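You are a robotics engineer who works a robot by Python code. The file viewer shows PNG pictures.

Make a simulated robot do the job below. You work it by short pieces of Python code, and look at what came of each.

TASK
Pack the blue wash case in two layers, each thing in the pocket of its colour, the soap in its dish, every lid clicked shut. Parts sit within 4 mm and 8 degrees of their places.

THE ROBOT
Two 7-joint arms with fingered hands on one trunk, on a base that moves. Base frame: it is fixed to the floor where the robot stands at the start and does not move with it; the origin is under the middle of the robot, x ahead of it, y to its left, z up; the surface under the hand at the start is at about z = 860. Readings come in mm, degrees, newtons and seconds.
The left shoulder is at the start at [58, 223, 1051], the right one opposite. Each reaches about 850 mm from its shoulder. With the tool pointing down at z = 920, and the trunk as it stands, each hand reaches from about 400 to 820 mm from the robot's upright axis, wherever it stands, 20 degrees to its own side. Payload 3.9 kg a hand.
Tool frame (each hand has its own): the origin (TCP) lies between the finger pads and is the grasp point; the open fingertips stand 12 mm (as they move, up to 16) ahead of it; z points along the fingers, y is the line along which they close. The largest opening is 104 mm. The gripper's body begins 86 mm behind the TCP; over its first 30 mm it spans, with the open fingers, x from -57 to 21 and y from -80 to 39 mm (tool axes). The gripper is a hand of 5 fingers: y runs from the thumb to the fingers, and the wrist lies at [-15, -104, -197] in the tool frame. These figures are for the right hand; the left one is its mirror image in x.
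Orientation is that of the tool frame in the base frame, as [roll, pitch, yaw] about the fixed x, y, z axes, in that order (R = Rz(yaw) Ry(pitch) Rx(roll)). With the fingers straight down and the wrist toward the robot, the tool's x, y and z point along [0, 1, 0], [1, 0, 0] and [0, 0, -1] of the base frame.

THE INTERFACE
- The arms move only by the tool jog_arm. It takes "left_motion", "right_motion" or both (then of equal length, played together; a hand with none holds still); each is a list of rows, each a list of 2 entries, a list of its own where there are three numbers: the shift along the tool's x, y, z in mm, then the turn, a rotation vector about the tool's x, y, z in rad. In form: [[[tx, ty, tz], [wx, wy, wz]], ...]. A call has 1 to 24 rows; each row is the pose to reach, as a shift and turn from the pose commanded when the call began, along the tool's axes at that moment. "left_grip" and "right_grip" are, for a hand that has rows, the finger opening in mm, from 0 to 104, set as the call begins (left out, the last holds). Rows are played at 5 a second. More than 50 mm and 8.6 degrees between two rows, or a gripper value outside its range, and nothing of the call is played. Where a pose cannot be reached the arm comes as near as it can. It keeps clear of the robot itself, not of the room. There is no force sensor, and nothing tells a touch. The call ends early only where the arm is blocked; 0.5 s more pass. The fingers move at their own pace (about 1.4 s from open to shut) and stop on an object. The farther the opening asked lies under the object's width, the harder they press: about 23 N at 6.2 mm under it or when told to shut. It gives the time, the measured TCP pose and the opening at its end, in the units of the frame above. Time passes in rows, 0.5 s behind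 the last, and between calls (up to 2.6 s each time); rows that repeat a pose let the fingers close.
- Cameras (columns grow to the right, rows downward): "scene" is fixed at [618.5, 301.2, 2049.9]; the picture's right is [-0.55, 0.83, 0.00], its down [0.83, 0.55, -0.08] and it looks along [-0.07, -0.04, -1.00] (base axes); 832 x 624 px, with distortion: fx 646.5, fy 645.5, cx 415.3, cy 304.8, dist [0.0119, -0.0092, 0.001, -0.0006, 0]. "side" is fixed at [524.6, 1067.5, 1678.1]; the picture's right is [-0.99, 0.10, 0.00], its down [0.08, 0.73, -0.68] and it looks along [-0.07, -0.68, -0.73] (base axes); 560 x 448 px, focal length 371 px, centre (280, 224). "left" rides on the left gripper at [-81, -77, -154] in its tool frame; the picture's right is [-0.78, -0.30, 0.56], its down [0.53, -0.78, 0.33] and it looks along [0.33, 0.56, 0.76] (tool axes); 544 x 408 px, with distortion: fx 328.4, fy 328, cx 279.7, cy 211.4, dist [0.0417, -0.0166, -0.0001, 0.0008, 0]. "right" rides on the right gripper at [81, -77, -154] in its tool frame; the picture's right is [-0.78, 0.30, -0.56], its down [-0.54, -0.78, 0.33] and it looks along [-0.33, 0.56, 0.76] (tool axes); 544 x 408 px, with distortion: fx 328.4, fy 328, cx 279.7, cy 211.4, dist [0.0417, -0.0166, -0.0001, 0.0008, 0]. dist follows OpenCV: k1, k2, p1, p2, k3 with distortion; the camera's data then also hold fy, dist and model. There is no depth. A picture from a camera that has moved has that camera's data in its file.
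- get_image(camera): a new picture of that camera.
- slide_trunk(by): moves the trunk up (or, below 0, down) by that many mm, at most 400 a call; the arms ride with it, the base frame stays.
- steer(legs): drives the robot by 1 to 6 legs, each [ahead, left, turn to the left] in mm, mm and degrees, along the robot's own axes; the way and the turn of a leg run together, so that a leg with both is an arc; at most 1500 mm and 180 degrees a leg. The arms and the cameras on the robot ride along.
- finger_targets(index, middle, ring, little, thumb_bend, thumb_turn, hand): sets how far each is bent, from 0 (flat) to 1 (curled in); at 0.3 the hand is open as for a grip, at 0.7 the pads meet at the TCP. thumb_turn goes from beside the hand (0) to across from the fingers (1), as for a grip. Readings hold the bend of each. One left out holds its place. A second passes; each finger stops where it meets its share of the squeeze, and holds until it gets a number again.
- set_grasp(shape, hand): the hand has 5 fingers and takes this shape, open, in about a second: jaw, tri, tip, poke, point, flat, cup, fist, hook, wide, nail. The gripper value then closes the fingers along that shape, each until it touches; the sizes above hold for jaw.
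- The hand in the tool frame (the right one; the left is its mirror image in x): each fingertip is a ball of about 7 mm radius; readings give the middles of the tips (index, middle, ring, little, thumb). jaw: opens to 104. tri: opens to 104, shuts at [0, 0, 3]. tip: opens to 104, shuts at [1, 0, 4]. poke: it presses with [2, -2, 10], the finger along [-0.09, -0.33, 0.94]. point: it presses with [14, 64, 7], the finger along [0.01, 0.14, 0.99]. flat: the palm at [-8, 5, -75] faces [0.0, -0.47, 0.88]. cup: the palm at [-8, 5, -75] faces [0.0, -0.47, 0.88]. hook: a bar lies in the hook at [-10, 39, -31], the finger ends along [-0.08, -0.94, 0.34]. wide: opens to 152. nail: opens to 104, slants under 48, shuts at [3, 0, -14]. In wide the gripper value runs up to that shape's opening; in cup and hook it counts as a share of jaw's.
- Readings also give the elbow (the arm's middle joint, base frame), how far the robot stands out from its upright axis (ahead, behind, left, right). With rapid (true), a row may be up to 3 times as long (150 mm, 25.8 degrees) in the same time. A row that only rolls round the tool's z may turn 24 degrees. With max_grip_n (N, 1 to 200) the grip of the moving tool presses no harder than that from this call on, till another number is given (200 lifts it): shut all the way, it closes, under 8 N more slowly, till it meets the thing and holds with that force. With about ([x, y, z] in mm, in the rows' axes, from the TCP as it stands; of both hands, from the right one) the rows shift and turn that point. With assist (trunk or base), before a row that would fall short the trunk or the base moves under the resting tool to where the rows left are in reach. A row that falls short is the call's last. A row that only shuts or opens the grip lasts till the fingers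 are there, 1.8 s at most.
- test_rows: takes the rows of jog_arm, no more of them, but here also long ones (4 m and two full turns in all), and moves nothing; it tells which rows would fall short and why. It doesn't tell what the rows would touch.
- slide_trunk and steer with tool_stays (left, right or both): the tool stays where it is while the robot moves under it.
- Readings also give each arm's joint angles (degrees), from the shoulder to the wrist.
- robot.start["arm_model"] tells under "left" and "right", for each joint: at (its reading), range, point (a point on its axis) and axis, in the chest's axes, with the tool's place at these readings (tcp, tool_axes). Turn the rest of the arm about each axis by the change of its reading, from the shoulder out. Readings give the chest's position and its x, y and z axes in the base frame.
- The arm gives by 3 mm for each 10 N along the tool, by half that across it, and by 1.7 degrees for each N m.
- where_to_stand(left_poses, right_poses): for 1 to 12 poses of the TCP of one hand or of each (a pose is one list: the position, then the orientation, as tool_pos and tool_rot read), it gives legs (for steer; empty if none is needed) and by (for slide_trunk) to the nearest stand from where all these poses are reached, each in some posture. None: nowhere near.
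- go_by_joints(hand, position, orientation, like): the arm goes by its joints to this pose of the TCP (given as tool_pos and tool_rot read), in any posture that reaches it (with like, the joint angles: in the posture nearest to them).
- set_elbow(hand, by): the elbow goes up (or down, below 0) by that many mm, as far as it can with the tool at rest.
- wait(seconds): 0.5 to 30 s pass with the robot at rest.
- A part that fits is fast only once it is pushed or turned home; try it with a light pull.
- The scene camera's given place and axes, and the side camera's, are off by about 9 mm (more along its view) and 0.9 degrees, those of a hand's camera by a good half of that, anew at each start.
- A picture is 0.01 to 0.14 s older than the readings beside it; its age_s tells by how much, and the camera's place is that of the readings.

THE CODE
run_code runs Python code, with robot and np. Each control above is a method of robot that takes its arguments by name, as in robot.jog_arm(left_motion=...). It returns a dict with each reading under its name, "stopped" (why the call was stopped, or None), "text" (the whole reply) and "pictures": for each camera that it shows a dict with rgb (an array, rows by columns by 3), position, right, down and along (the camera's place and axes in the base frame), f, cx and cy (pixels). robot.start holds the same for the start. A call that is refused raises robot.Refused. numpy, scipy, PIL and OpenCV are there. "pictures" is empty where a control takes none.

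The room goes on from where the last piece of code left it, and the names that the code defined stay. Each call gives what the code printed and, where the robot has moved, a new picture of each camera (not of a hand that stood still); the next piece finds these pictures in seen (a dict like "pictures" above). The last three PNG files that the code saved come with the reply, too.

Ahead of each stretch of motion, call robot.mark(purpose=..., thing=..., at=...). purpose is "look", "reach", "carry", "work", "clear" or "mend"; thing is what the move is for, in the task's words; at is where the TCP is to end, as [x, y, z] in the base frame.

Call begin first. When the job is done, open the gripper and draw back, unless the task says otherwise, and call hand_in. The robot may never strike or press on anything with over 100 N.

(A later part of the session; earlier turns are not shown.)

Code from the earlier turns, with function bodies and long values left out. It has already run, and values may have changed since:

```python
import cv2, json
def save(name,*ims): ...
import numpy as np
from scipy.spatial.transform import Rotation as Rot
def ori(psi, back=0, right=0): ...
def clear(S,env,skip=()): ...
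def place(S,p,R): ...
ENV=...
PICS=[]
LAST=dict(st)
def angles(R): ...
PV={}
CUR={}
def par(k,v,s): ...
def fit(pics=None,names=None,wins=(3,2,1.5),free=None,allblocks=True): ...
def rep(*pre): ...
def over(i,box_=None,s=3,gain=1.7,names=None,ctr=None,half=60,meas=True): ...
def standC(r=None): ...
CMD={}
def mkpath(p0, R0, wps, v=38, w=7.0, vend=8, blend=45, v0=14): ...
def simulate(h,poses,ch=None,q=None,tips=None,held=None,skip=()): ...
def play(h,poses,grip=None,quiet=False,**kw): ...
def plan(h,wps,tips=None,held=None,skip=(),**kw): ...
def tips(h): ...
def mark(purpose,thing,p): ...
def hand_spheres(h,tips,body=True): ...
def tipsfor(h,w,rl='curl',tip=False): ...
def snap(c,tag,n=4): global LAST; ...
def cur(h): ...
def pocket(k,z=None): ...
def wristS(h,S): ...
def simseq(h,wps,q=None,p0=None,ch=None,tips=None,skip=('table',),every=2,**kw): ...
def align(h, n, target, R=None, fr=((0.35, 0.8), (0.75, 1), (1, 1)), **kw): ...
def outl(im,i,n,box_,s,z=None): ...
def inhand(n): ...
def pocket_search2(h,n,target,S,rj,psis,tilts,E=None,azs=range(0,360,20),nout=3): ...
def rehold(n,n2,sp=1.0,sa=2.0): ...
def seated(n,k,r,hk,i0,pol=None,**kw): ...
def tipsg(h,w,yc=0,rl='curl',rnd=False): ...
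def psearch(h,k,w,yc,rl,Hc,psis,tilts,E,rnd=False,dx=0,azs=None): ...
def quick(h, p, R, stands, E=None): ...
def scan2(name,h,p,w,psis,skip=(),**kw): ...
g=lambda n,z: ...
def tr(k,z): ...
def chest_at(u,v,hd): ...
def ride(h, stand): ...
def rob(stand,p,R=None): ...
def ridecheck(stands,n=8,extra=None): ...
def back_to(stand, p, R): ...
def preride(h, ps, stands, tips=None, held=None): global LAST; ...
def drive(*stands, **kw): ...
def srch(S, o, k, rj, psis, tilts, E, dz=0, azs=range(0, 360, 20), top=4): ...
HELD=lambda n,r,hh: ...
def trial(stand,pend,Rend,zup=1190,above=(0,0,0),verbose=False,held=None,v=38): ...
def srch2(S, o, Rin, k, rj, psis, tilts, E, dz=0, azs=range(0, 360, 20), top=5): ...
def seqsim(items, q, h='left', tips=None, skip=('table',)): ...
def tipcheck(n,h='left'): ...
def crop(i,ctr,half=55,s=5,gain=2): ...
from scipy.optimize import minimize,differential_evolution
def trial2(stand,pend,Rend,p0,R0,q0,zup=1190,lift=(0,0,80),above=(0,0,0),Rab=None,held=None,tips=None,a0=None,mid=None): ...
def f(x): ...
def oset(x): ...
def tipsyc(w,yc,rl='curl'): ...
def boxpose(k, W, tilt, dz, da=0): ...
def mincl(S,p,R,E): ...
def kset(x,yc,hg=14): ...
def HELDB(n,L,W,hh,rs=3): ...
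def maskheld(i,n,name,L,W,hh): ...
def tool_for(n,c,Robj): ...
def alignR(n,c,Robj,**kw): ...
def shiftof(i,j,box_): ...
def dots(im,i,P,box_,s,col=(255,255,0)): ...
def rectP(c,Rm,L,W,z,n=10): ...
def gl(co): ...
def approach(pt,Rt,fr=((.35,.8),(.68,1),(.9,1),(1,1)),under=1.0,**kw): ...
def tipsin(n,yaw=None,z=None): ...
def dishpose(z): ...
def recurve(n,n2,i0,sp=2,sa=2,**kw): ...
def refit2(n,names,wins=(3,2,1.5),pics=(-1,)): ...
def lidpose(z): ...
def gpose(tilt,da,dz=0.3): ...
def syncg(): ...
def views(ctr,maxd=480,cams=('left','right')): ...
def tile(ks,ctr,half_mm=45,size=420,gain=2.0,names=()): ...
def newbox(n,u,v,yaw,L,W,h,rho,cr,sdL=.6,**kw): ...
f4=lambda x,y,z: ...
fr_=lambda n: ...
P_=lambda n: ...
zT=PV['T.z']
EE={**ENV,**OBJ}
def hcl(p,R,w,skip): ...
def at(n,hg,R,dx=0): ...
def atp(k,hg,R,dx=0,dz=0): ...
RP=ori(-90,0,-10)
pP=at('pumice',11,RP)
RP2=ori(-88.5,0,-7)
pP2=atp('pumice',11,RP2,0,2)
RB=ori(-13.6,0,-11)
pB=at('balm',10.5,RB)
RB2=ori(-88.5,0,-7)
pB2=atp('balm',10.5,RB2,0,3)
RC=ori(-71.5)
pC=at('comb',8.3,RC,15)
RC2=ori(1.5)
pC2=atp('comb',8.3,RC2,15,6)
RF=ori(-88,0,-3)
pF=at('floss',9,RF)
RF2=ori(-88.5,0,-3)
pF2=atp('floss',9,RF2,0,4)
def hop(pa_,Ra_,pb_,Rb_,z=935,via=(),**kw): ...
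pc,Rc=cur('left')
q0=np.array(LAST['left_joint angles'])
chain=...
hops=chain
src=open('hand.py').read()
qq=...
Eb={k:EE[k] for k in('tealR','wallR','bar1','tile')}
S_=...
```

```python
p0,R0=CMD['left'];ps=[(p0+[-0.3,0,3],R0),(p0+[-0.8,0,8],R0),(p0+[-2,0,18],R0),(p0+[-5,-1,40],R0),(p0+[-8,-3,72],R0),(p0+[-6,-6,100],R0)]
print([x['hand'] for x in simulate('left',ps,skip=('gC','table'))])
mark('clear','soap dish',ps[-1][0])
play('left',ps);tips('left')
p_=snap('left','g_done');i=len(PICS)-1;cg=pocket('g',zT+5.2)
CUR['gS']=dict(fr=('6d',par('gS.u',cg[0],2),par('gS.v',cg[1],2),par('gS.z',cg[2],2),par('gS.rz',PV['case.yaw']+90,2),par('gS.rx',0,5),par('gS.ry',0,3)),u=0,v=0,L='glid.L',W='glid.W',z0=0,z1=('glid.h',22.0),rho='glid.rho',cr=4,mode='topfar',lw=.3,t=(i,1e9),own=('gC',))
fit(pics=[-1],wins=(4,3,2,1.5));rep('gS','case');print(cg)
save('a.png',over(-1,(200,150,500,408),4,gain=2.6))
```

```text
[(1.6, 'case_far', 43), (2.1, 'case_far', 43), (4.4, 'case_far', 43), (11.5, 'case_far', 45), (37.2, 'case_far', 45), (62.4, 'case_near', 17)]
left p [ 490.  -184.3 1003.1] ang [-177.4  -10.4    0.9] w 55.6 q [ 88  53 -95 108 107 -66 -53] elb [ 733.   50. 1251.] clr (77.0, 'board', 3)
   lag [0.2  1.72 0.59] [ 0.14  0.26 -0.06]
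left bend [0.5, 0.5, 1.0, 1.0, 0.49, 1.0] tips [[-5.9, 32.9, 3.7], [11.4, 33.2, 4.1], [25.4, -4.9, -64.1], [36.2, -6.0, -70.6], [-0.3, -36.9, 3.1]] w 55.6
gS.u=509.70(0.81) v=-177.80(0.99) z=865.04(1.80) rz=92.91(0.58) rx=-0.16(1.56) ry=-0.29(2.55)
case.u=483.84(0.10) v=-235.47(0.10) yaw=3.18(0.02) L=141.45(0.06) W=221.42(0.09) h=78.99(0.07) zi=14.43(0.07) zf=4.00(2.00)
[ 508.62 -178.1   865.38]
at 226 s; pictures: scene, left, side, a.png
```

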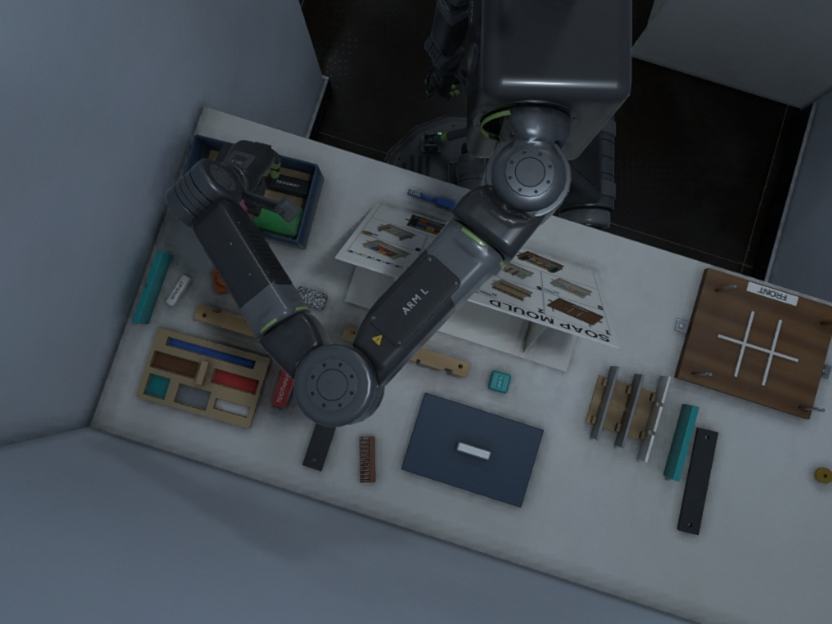

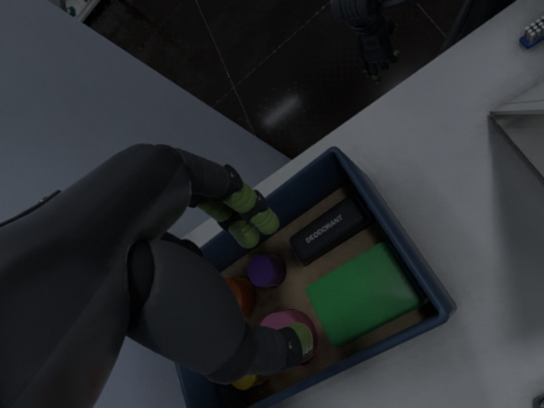

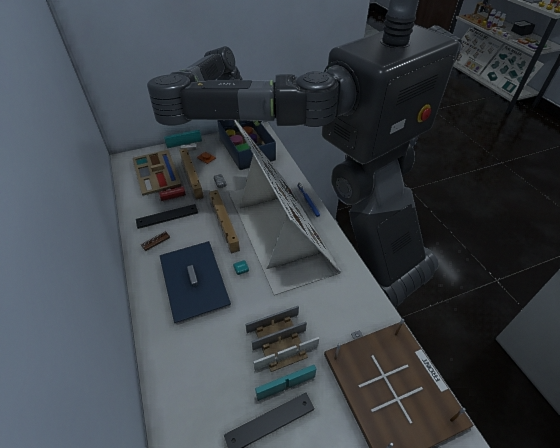

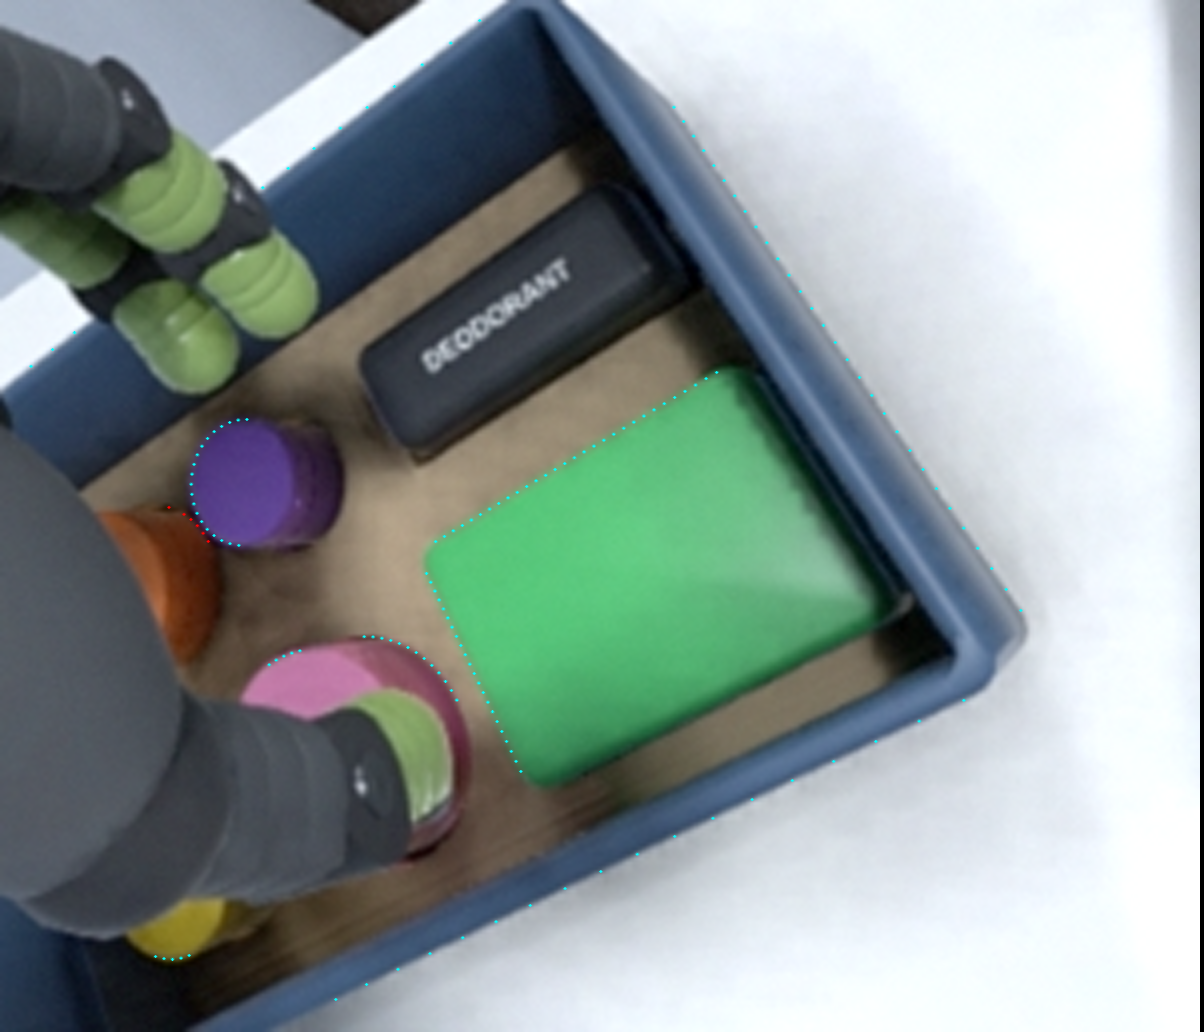

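```python
import inspect
from PIL import Image
a_=robot.get_image(camera='scene')['pictures']['scene']['rgb']; b_=robot.get_image(camera='side')['pictures']['side']['rgb']; c_=robot.get_image(camera='left')['pictures']['left']['rgb']
Image.fromarray(cv2.resize(np.clip(255*(a_/255*1.4)**.8,0,255).astype(np.uint8),None,fx=2,fy=2,interpolation=cv2.INTER_CUBIC)).save('s1.png')
Image.fromarray(cv2.resize(b_,None,fx=2,fy=2,interpolation=cv2.INTER_CUBIC)).save('s2.png')
Image.fromarray(cv2.resize(c_,None,fx=2,fy=2,interpolation=cv2.INTER_CUBIC)).save('s3.png')
print(len(PICS),standC(),cur('left')[0],angles(cur('left')[1]),LAST['left_joint angles'])
```

```text
112 [214.72 138.81 -74.35] [ 489.34 -185.14 1003.94] [-177.33  -10.43    0.95] [87.9, 52.8, -95.4, 107.8, 107.1, -66.0, -53.4]
at 226 s; pictures: s1.png, s2.png, s3.png
```

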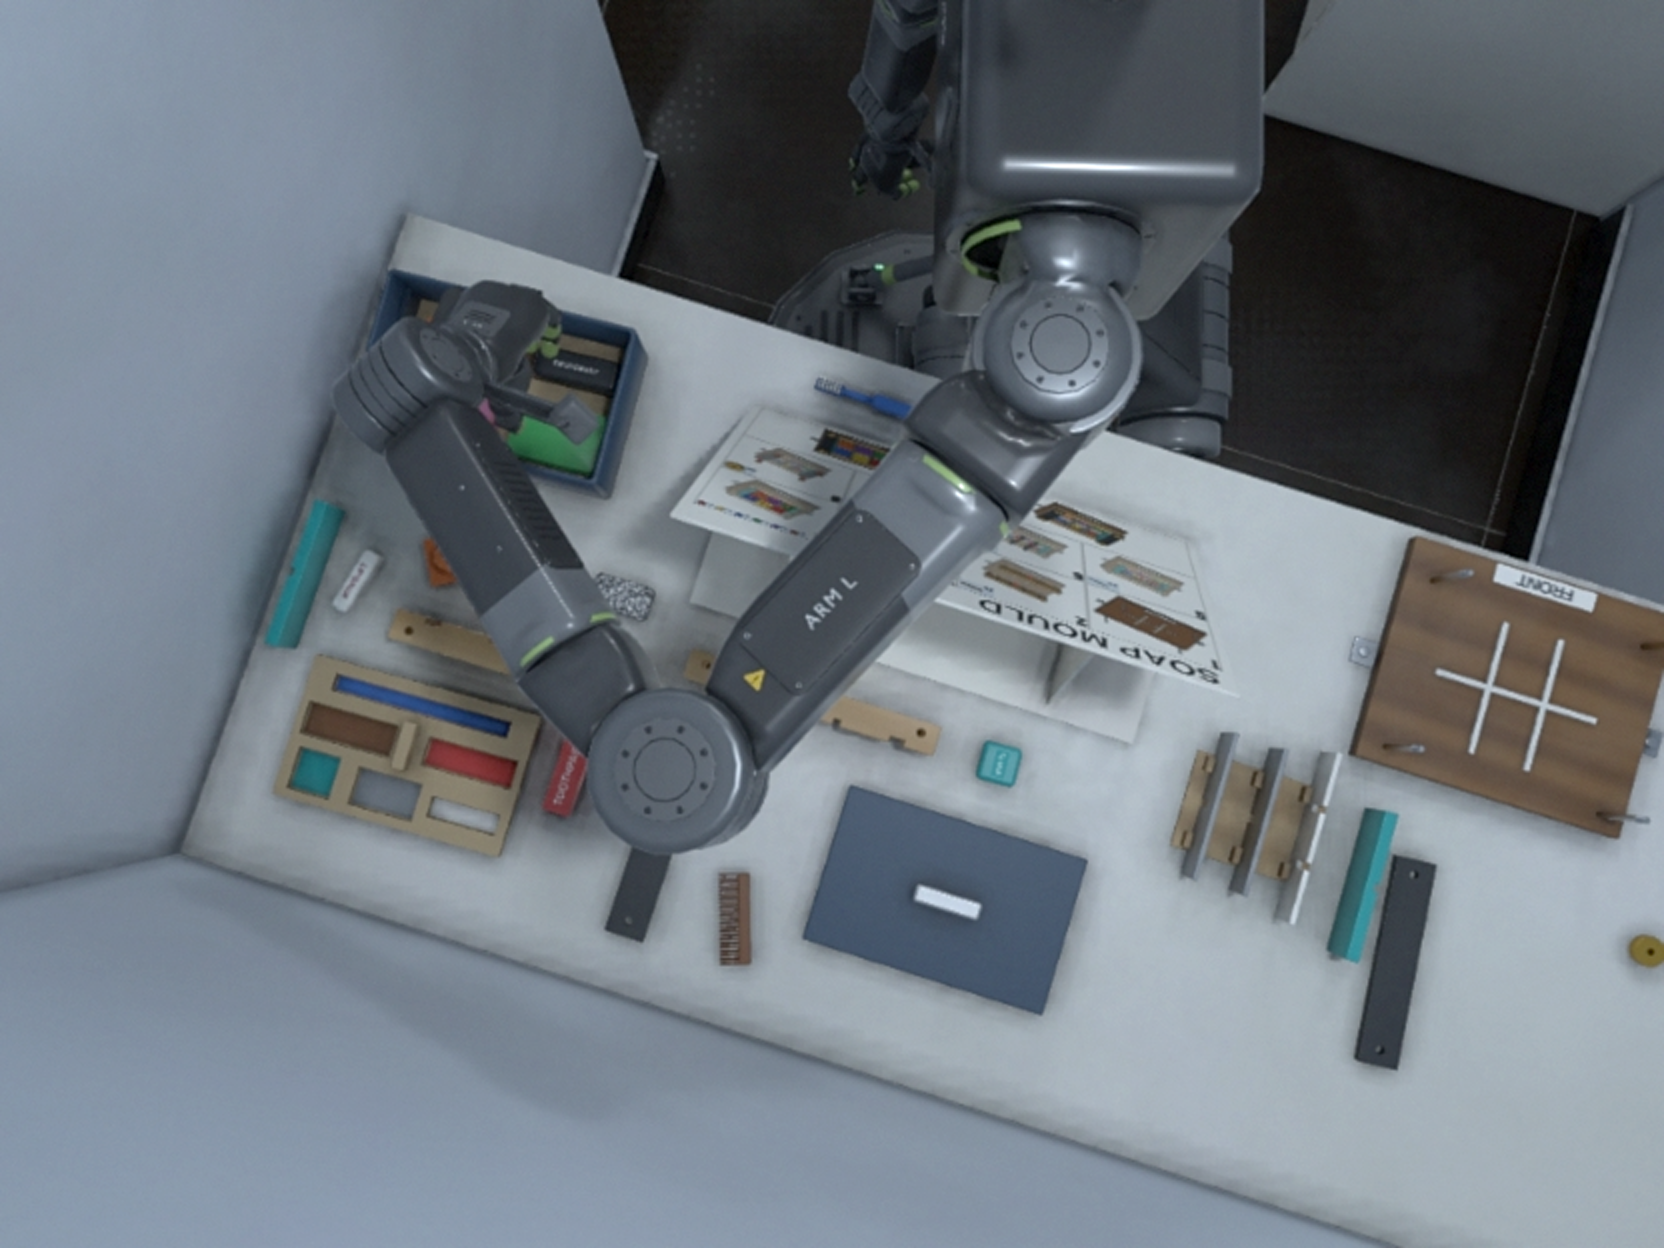

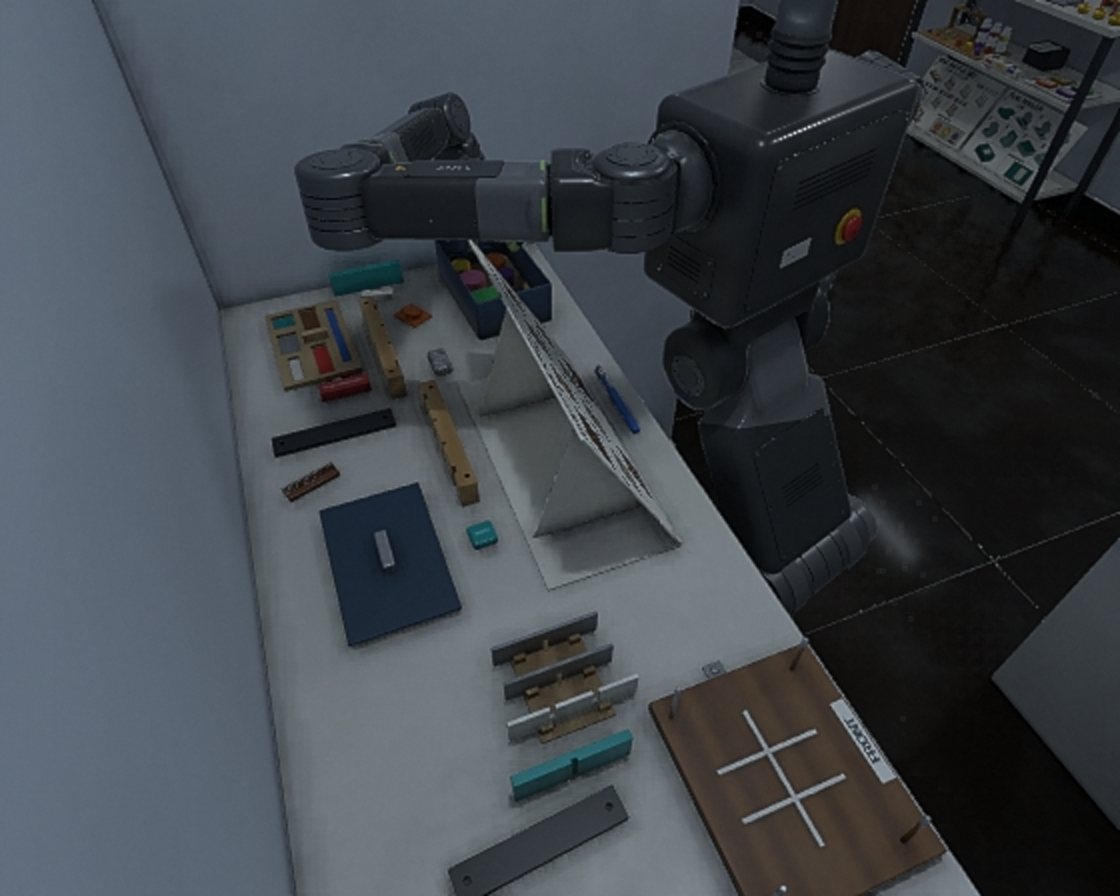

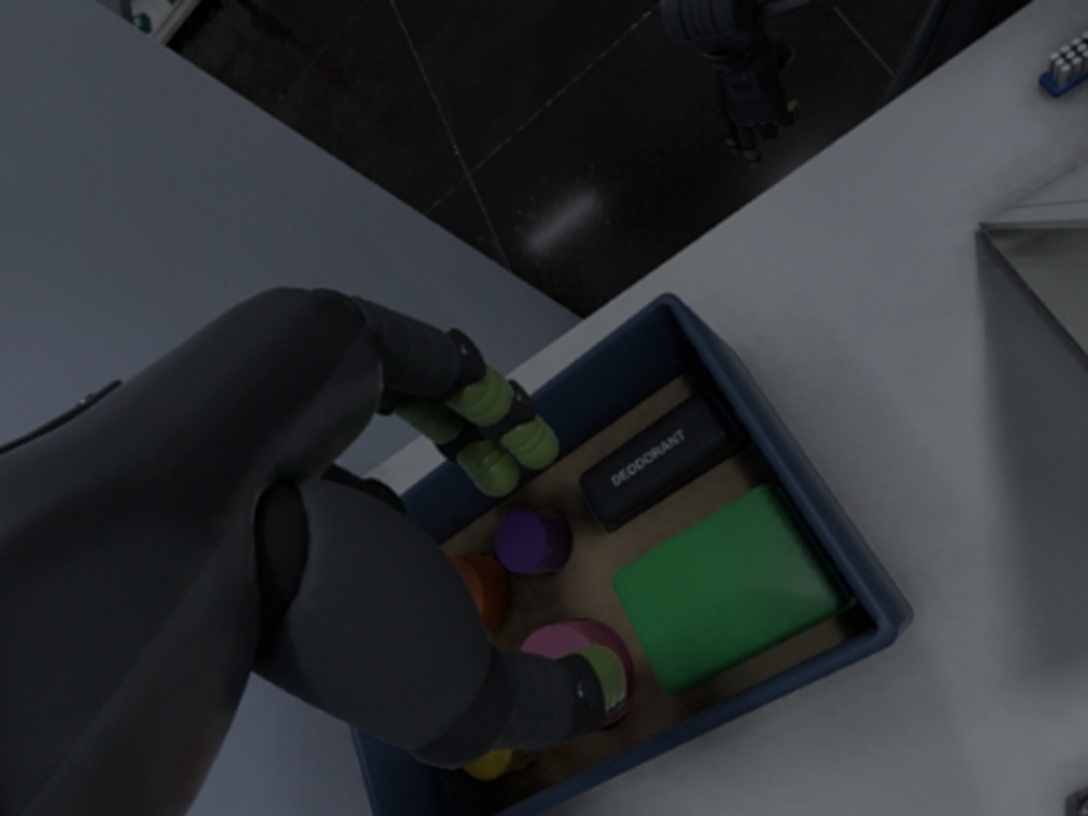

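```python
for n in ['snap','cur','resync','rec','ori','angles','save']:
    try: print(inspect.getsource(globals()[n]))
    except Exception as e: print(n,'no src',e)
print(pP,angles(RP),pP2,angles(RP2))
rep('pumice','balm','comb','floss','paste','tr','T')
for n in ['pumice','balm','comb','floss','paste']: print(n,CUR[n])
print([k for k in CUR])
print(CMD['left'][0],angles(CMD['left'][1]))
```

```text
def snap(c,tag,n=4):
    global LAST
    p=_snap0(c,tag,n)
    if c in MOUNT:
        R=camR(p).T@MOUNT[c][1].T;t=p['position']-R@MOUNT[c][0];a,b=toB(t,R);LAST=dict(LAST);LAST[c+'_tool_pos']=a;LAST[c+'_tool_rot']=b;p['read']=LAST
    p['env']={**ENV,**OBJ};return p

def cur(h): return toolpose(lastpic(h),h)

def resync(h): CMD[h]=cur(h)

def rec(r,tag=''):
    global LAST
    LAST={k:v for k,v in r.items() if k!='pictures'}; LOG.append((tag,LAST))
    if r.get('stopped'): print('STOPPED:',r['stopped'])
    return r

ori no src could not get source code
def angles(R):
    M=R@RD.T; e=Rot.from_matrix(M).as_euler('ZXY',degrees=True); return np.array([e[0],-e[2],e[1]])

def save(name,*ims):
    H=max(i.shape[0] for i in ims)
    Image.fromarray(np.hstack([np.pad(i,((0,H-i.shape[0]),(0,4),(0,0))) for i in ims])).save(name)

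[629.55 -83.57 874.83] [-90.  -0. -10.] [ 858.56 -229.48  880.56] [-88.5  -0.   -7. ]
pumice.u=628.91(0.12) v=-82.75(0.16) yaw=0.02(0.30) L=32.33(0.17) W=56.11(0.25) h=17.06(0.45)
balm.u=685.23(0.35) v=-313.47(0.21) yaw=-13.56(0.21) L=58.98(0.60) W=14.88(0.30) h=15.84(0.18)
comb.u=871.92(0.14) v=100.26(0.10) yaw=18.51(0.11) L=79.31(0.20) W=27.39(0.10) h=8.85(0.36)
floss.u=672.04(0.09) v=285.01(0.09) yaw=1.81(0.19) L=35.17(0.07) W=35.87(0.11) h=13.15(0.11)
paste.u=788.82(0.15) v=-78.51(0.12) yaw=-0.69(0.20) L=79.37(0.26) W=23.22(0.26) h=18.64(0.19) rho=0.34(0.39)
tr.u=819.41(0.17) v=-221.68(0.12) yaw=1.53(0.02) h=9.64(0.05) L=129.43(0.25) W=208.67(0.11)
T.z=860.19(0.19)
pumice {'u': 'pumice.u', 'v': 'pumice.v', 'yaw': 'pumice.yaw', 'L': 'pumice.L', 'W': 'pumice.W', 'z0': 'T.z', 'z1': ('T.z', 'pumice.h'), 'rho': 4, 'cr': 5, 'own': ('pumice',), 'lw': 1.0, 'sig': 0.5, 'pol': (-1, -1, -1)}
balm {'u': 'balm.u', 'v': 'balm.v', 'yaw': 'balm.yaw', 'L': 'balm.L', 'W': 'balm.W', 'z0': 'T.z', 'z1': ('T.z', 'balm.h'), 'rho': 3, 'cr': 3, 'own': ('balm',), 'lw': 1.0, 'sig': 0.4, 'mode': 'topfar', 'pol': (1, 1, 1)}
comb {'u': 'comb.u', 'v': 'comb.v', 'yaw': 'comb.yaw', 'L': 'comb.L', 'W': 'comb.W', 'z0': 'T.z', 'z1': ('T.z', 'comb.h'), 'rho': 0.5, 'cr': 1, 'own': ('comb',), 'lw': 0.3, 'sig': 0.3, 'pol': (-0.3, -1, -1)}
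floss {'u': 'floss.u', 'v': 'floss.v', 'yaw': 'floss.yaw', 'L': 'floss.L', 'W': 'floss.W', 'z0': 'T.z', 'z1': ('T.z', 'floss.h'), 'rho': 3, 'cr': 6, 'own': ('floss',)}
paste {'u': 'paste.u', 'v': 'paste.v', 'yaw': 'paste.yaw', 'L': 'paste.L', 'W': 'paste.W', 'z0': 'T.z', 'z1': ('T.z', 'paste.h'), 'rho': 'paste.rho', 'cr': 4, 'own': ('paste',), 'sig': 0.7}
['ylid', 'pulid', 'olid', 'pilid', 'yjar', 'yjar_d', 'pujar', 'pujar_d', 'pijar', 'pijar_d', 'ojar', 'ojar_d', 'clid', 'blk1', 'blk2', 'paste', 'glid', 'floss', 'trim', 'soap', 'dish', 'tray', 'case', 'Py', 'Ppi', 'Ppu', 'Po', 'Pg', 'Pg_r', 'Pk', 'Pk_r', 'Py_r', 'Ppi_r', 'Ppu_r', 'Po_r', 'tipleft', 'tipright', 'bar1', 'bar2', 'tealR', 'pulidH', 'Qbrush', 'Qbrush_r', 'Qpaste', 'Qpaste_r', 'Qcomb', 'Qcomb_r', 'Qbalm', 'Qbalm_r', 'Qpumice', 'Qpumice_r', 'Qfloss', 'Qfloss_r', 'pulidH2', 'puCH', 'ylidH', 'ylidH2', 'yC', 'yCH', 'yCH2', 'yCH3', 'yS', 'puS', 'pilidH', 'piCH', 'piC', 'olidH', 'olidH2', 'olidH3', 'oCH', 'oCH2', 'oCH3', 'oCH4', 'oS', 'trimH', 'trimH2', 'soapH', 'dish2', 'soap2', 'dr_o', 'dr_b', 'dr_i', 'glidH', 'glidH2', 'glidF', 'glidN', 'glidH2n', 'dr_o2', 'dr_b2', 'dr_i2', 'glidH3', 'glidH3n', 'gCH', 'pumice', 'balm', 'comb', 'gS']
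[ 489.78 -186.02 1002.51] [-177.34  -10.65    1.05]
at 226 s; pictures: none, as the robot has not moved
```

```python
T66=tipsfor('left',66)
p0,R0=CMD['left']
for z0 in (20,40):
  for via in ([70,0,120],[60,-30,110],[50,-40,100]):
    ps=plan('left',[(p0+[40,0,z0],R0@Rot.from_rotvec((Rot.from_matrix(R0.T@RP).as_rotvec()*.2)).as_matrix()),(pP+via,RP),(pP+[22,0,38],RP)],tips=T66,skip=('table','pumice'))
ps=plan('left',[(pP+[55,-35,105],RP),(pP+[22,0,38],RP)],tips=T66,skip=('table','pumice'))
r=simulate('left',ps,tips=T66,skip=('table','pumice'))
for (p,R),x in zip(ps,r): print(p.round(),angles(R).round(),x['arm'][:2],x['hand'],round(x['m']))
for f in (1,.75,.5,.25,0): print(f,hcl(pP+f*np.array([22,0,38]),RP,66,('pumice',)))
```

```text
rows 18 ikerr 0.0 margin 25 arm (69.9, 'board', 17) hand (10.4, 'board', 17) held (999, '', 0) other 336 qend [  76   93 -109  119   70  -23   21]
rows 18 ikerr 0.0 margin 25 arm (69.9, 'board', 17) hand (9.6, 'board', 15) held (999, '', 0) other 336 qend [  75   93 -109  119   70  -23   21]
rows 18 ikerr 0.0 margin 25 arm (69.9, 'board', 17) hand (8.6, 'board', 15) held (999, '', 0) other 336 qend [  75   93 -108  119   70  -23   21]
rows 18 ikerr 0.0 margin 25 arm (69.9, 'board', 17) hand (10.4, 'board', 17) held (999, '', 0) other 336 qend [  77   93 -110  119   70  -23   21]
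rows 18 ikerr 0.0 margin 25 arm (69.9, 'board', 17) hand (9.6, 'board', 15) held (999, '', 0) other 336 qend [  76   93 -109  119   70  -23   21]
rows 18 ikerr 0.0 margin 25 arm (69.9, 'board', 17) hand (8.6, 'board', 15) held (999, '', 0) other 336 qend [  75   93 -109  119   70  -23   21]
rows 18 ikerr 0.0 margin 25 arm (69.9, 'board', 17) hand (9.1, 'board', 15) held (999, '', 0) other 336 qend [  75   93 -108  119   70  -23   21]
[ 495. -184. 1002.] [-175.  -10.    1.] (76.6, 'board') (59.6, 'case_near', 8) 36
[ 506. -180. 1001.] [-170.   -9.    1.] (76.9, 'board') (55.6, 'board', 61) 35
[ 521. -175.  999.] [-163.   -8.    1.] (77.5, 'board') (45.0, 'board', 61) 34
[ 536. -170.  997.] [-157.   -7.    0.] (78.0, 'board') (35.9, 'board', 61) 33
[ 551. -165.  995.] [-150.   -6.   -0.] (78.0, 'board') (28.3, 'board', 61) 32
[ 565. -160.  994.] [-143.   -5.   -1.] (77.9, 'board') (22.5, 'board', 61) 31
[ 580. -155.  992.] [-137.   -4.   -2.] (78.0, 'board') (18.6, 'board', 61) 31
[ 595. -150.  990.] [-130.   -3.   -3.] (77.6, 'board') (16.7, 'board', 61) 30
[ 610. -144.  989.] [-123.   -2.   -4.] (78.4, 'board') (16.8, 'board', 61) 30
[ 625. -139.  987.] [-117.   -1.   -5.] (79.1, 'board') (18.3, 'board', 61) 29
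[ 640. -134.  985.] [-110.   -1.   -6.] (79.7, 'board') (21.0, 'board', 61) 29
[ 654. -129.  983.] [-104.   -0.   -7.] (80.3, 'board') (25.1, 'board', 61) 29
[ 669. -124.  982.] [-97.  -0.  -9.] (80.9, 'board') (30.6, 'board', 61) 29
[ 676. -116.  972.] [-92.  -0. -10.] (81.4, 'board') (27.8, 'board', 61) 28
[ 670. -103.  951.] [-90.  -0. -10.] (81.5, 'board') (13.9, 'board', 61) 27
[660. -93. 930.] [-90.  -0. -10.] (79.4, 'board') (9.1, 'board', 61) 25
[655. -87. 919.] [-90.  -0. -10.] (73.5, 'board') (10.0, 'board', 61) 25
[652. -84. 913.] [-90.  -0. -10.] (69.9, 'board') (10.4, 'board', 61) 25
1 (10.4, 'board', 61)
0.75 (10.4, 'board', 61)
0.5 (10.4, 'board', 61)
0.25 (10.4, 'board', 61)
0 (10.4, 'board', 61)
at 226 s; pictures: none, as the robot has not moved
```

```python
o=ENV['board'];print(o)
def boxedges(o,n=14):
    P=[]
    for ax in range(3):
        for s1 in(-1,1):
            for s2 in(-1,1):
                for t in np.linspace(-1,1,n):
                    x=np.zeros(3);x[ax]=t;x[(ax+1)%3]=s1;x[(ax+2)%3]=s2;P.append(o[1]+o[3]@(x*o[2]))
    return np.array(P)
sc_=[i for i,p in enumerate(PICS) if p['cam']=='scene'];sd_=[i for i,p in enumerate(PICS) if p['cam']=='side'];print(sc_,sd_)
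b1=(320,180,440,300);b2=(210,100,330,220)
P=boxedges(o,30)
im1=dots(over(sc_[0],b1,7,names=[]),sc_[0],P,b1,7);im2=dots(over(sd_[0],b2,7,gain=2.2,names=[]),sd_[0],P,b2,7)
save('s1.png',im1,im2)
```

```text
('box', array([498.5, 186.5, 992.5]), array([  3. , 213.5, 154. ]), array([[ 0.87,  0.  ,  0.5 ],
       [ 0.  ,  1.  ,  0.  ],
       [-0.5 ,  0.  ,  0.87]]))
[0, 8, 36, 42, 58, 60, 76, 86, 88, 95, 97] [1, 9, 14, 32, 35, 98]
at 226 s; pictures: s1.png
```

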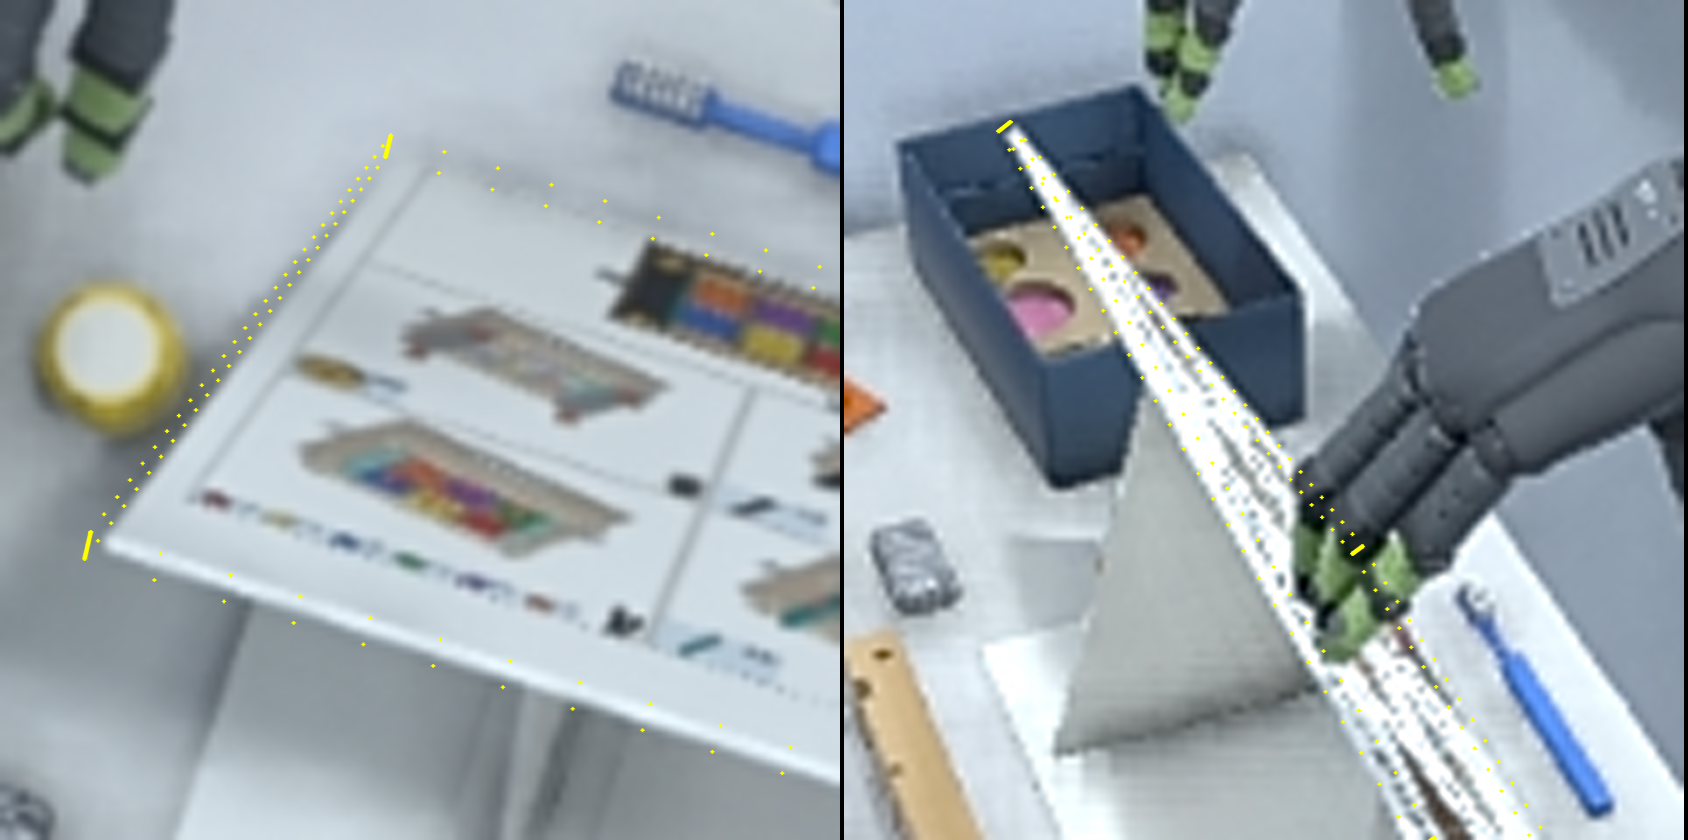

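```python
ps=plan('left',[(pP+[68,-10,118],RP),(pP+[20,0,34],RP)],tips=T66,skip=('table','pumice'))
mark('reach','pumice stone',pP)
play('left',ps,grip=66)
snap('left','pumice_pre');tips('left')
act=['pumice','bar1','tray','Qpumice','Qbalm','Qfloss','Qcomb','Qpaste','Qbrush','case','tealR','balm','paste']
fit(pics=[-1],names=act,wins=(4,2.5,1.5));rep('pumice',f'pic{len(PICS)-1}')
print(cur('left')[0],angles(cur('left')[1]))
save('s1.png',over(-1,None,3,gain=2))
```

```text
rows 18 ikerr 0.0 margin 25 arm (67.7, 'board', 17) hand (10.6, 'board', 15) held (999, '', 0) other 336 qend [  75   93 -109  119   68  -22   22]
left p [651.6 -83.  910.3] ang [-89.9   0.1  -9.7] w 65.2 q [  71   93 -105  120   67  -23   24] elb [ 750.  275. 1256.] clr (65.7, 'board', 44)
   lag [2.01 0.56 1.47] [-0.1  -0.3   0.12]
left bend [0.45, 0.45, 0.95, 0.96, 0.45, 1.0] tips [[-8.5, 39.7, 4.1], [9.1, 40.2, 4.2], [25.4, -6.6, -54.2], [36.1, -8.3, -62.6], [0.2, -41.1, 3.6]] w 65.2
pumice.u=628.96(0.12) v=-82.83(0.16) yaw=0.14(0.27) L=32.23(0.16) W=55.98(0.24) h=16.77(0.41)
pic112.0=1.25(0.22) 1=0.52(0.24) 2=0.11(0.20) 3=-0.15(0.04) 4=0.00(0.04) 5=-0.15(0.04)
[651.4  -82.57 911.33] [-90.02   0.1   -9.63]
at 231 s; pictures: scene, left, side, s1.png
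```

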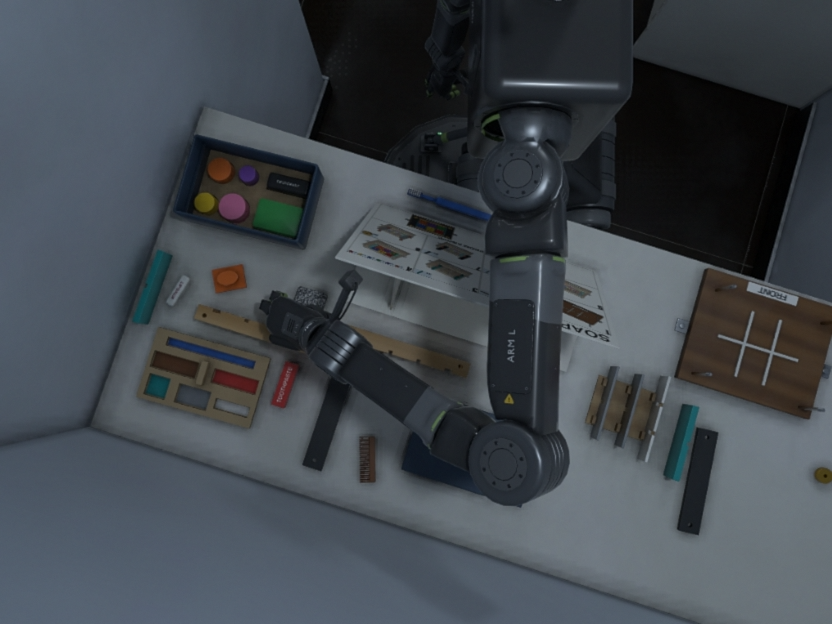

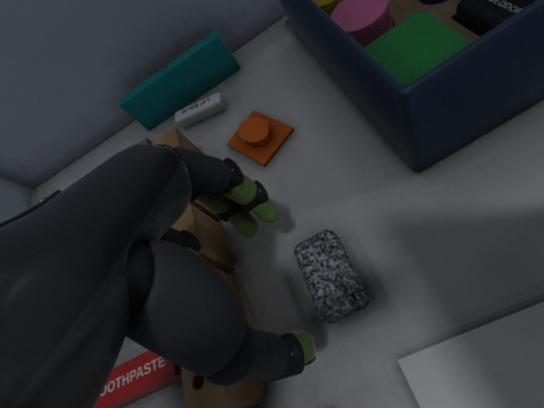

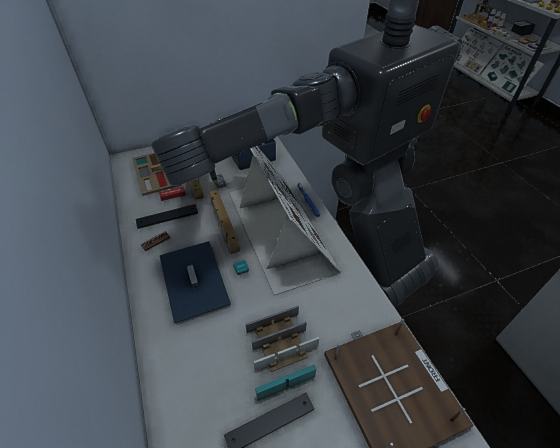

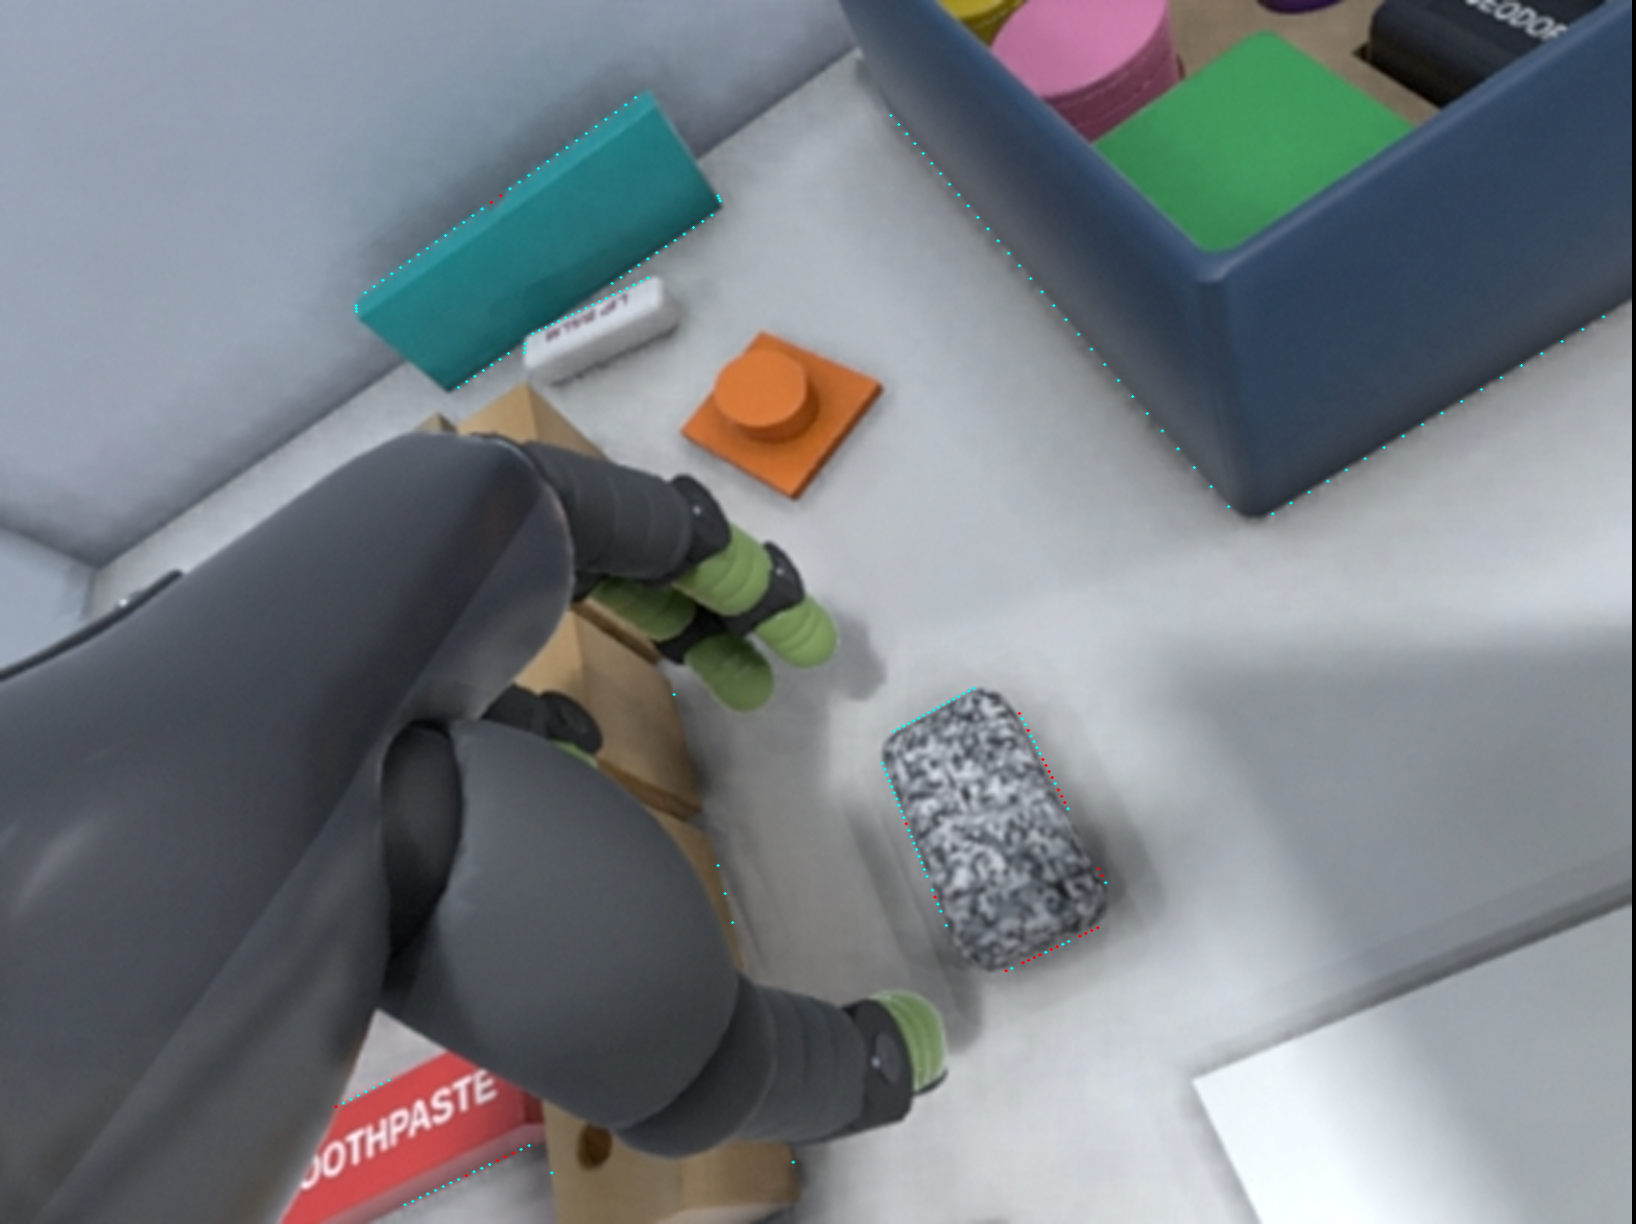

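```python
pP=at('pumice',10.4,RP)
approach(pP,RP,fr=((.3,.32),(.62,.66),(.87,.9),(1,1)),under=0.7)
snap('left','pumice_at');fit(pics=[-1],names=act,wins=(3,2,1.5));rep('pumice');tipsin('pumice')
save('s1.png',over(-1,(150,130,420,400),4,gain=2))
```

```text
d [-21.8   -1.06 -37.8 ] [0.1  0.37 0.  ]
left p [627.5 -85.2 873.5] ang [-90.    0.1 -10.3] w 64.9 q [  67   88 -108  119   47  -18   43] elb [ 759.  251. 1245.] clr (58.5, 'board', 44)
   lag [-0.22 -0.54  2.47] [-0.2  -0.07  0.02]
pumice.u=628.95(0.11) v=-82.93(0.15) yaw=0.11(0.25) L=32.26(0.14) W=55.96(0.23) h=16.69(0.37)
tips [[-9.1, -41.1, 12.6], [8.2, -41.6, 9.4], [-0.3, 39.7, 11.4]] [-90.08   0.09 -10.2 ]
at 232 s; pictures: scene, left, side, s1.png
```

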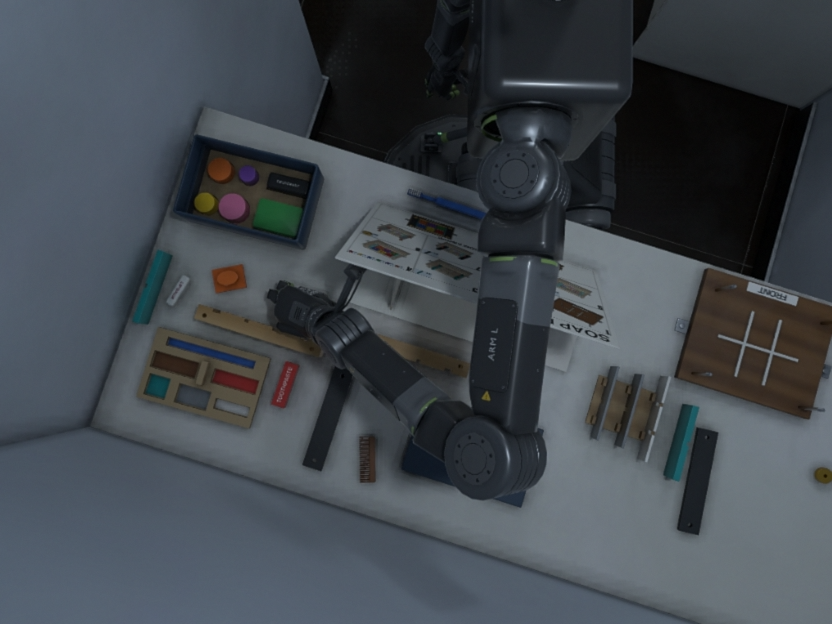

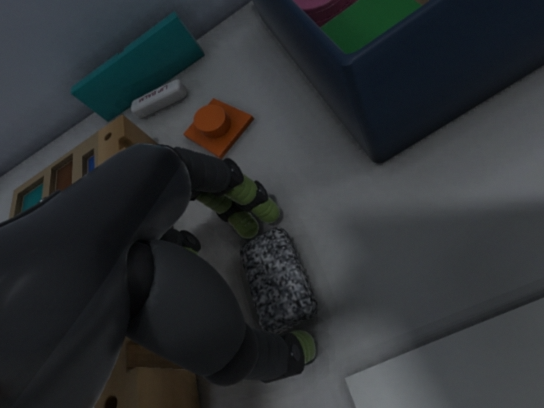

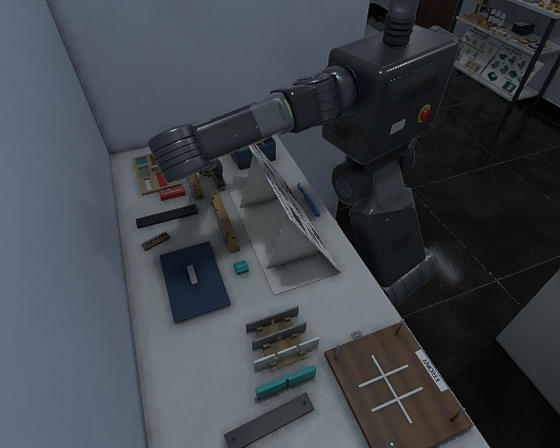

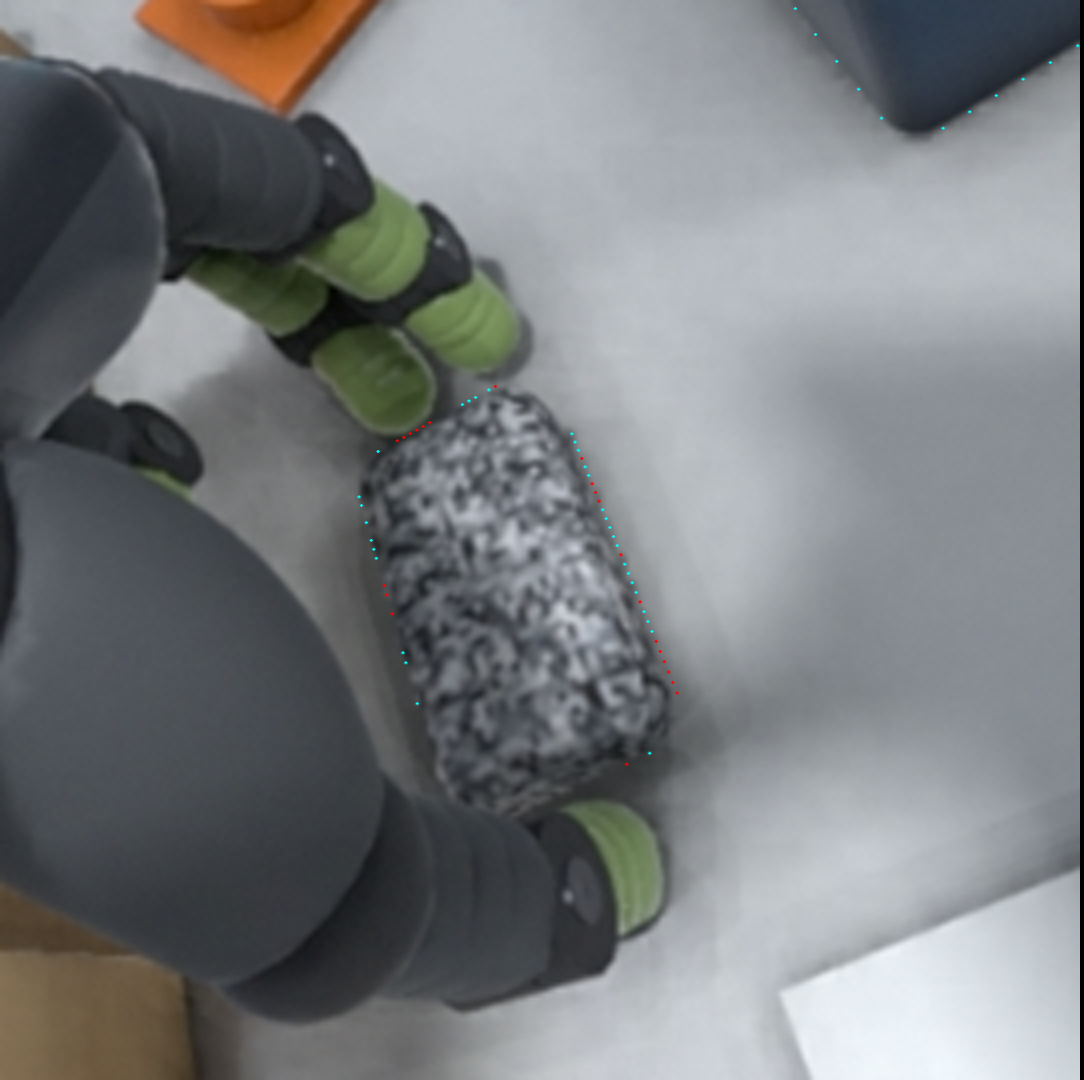

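```python
p,R=CMD['left'];CMD_=(p+[0,0,-0.8],R)
play('left',[CMD_],grip=0,max_grip_n=12,quiet=True);tips('left')
snap('left','pumice_grip');fit(pics=[-1],names=[n for n in act if n!='pumice'],wins=(3,2,1.5));tipsin('pumice')
print(shiftof(-2,-1,(255,250,300,315)))
save('s1.png',over(-2,(190,160,370,380),4,gain=2,names=[]),over(-1,(190,160,370,380),4,gain=2,names=[]))
```

```text
left bend [0.49, 0.49, 0.96, 0.97, 0.5, 1.0] tips [[-8.8, 33.5, 4.2], [7.7, 33.7, 3.6], [24.1, -7.4, -57.0], [36.2, -7.2, -63.2], [-0.1, -33.0, 3.7]] w 52.1
tips [[-9.9, -36.0, 11.4], [6.5, -36.3, 9.0], [-1.0, 30.4, 9.7]] [-90.2    0.55 -10.36]
(array([-1.42, -2.99], dtype=float32), 0.98)
at 233 s; pictures: scene, left, side, s1.png
```

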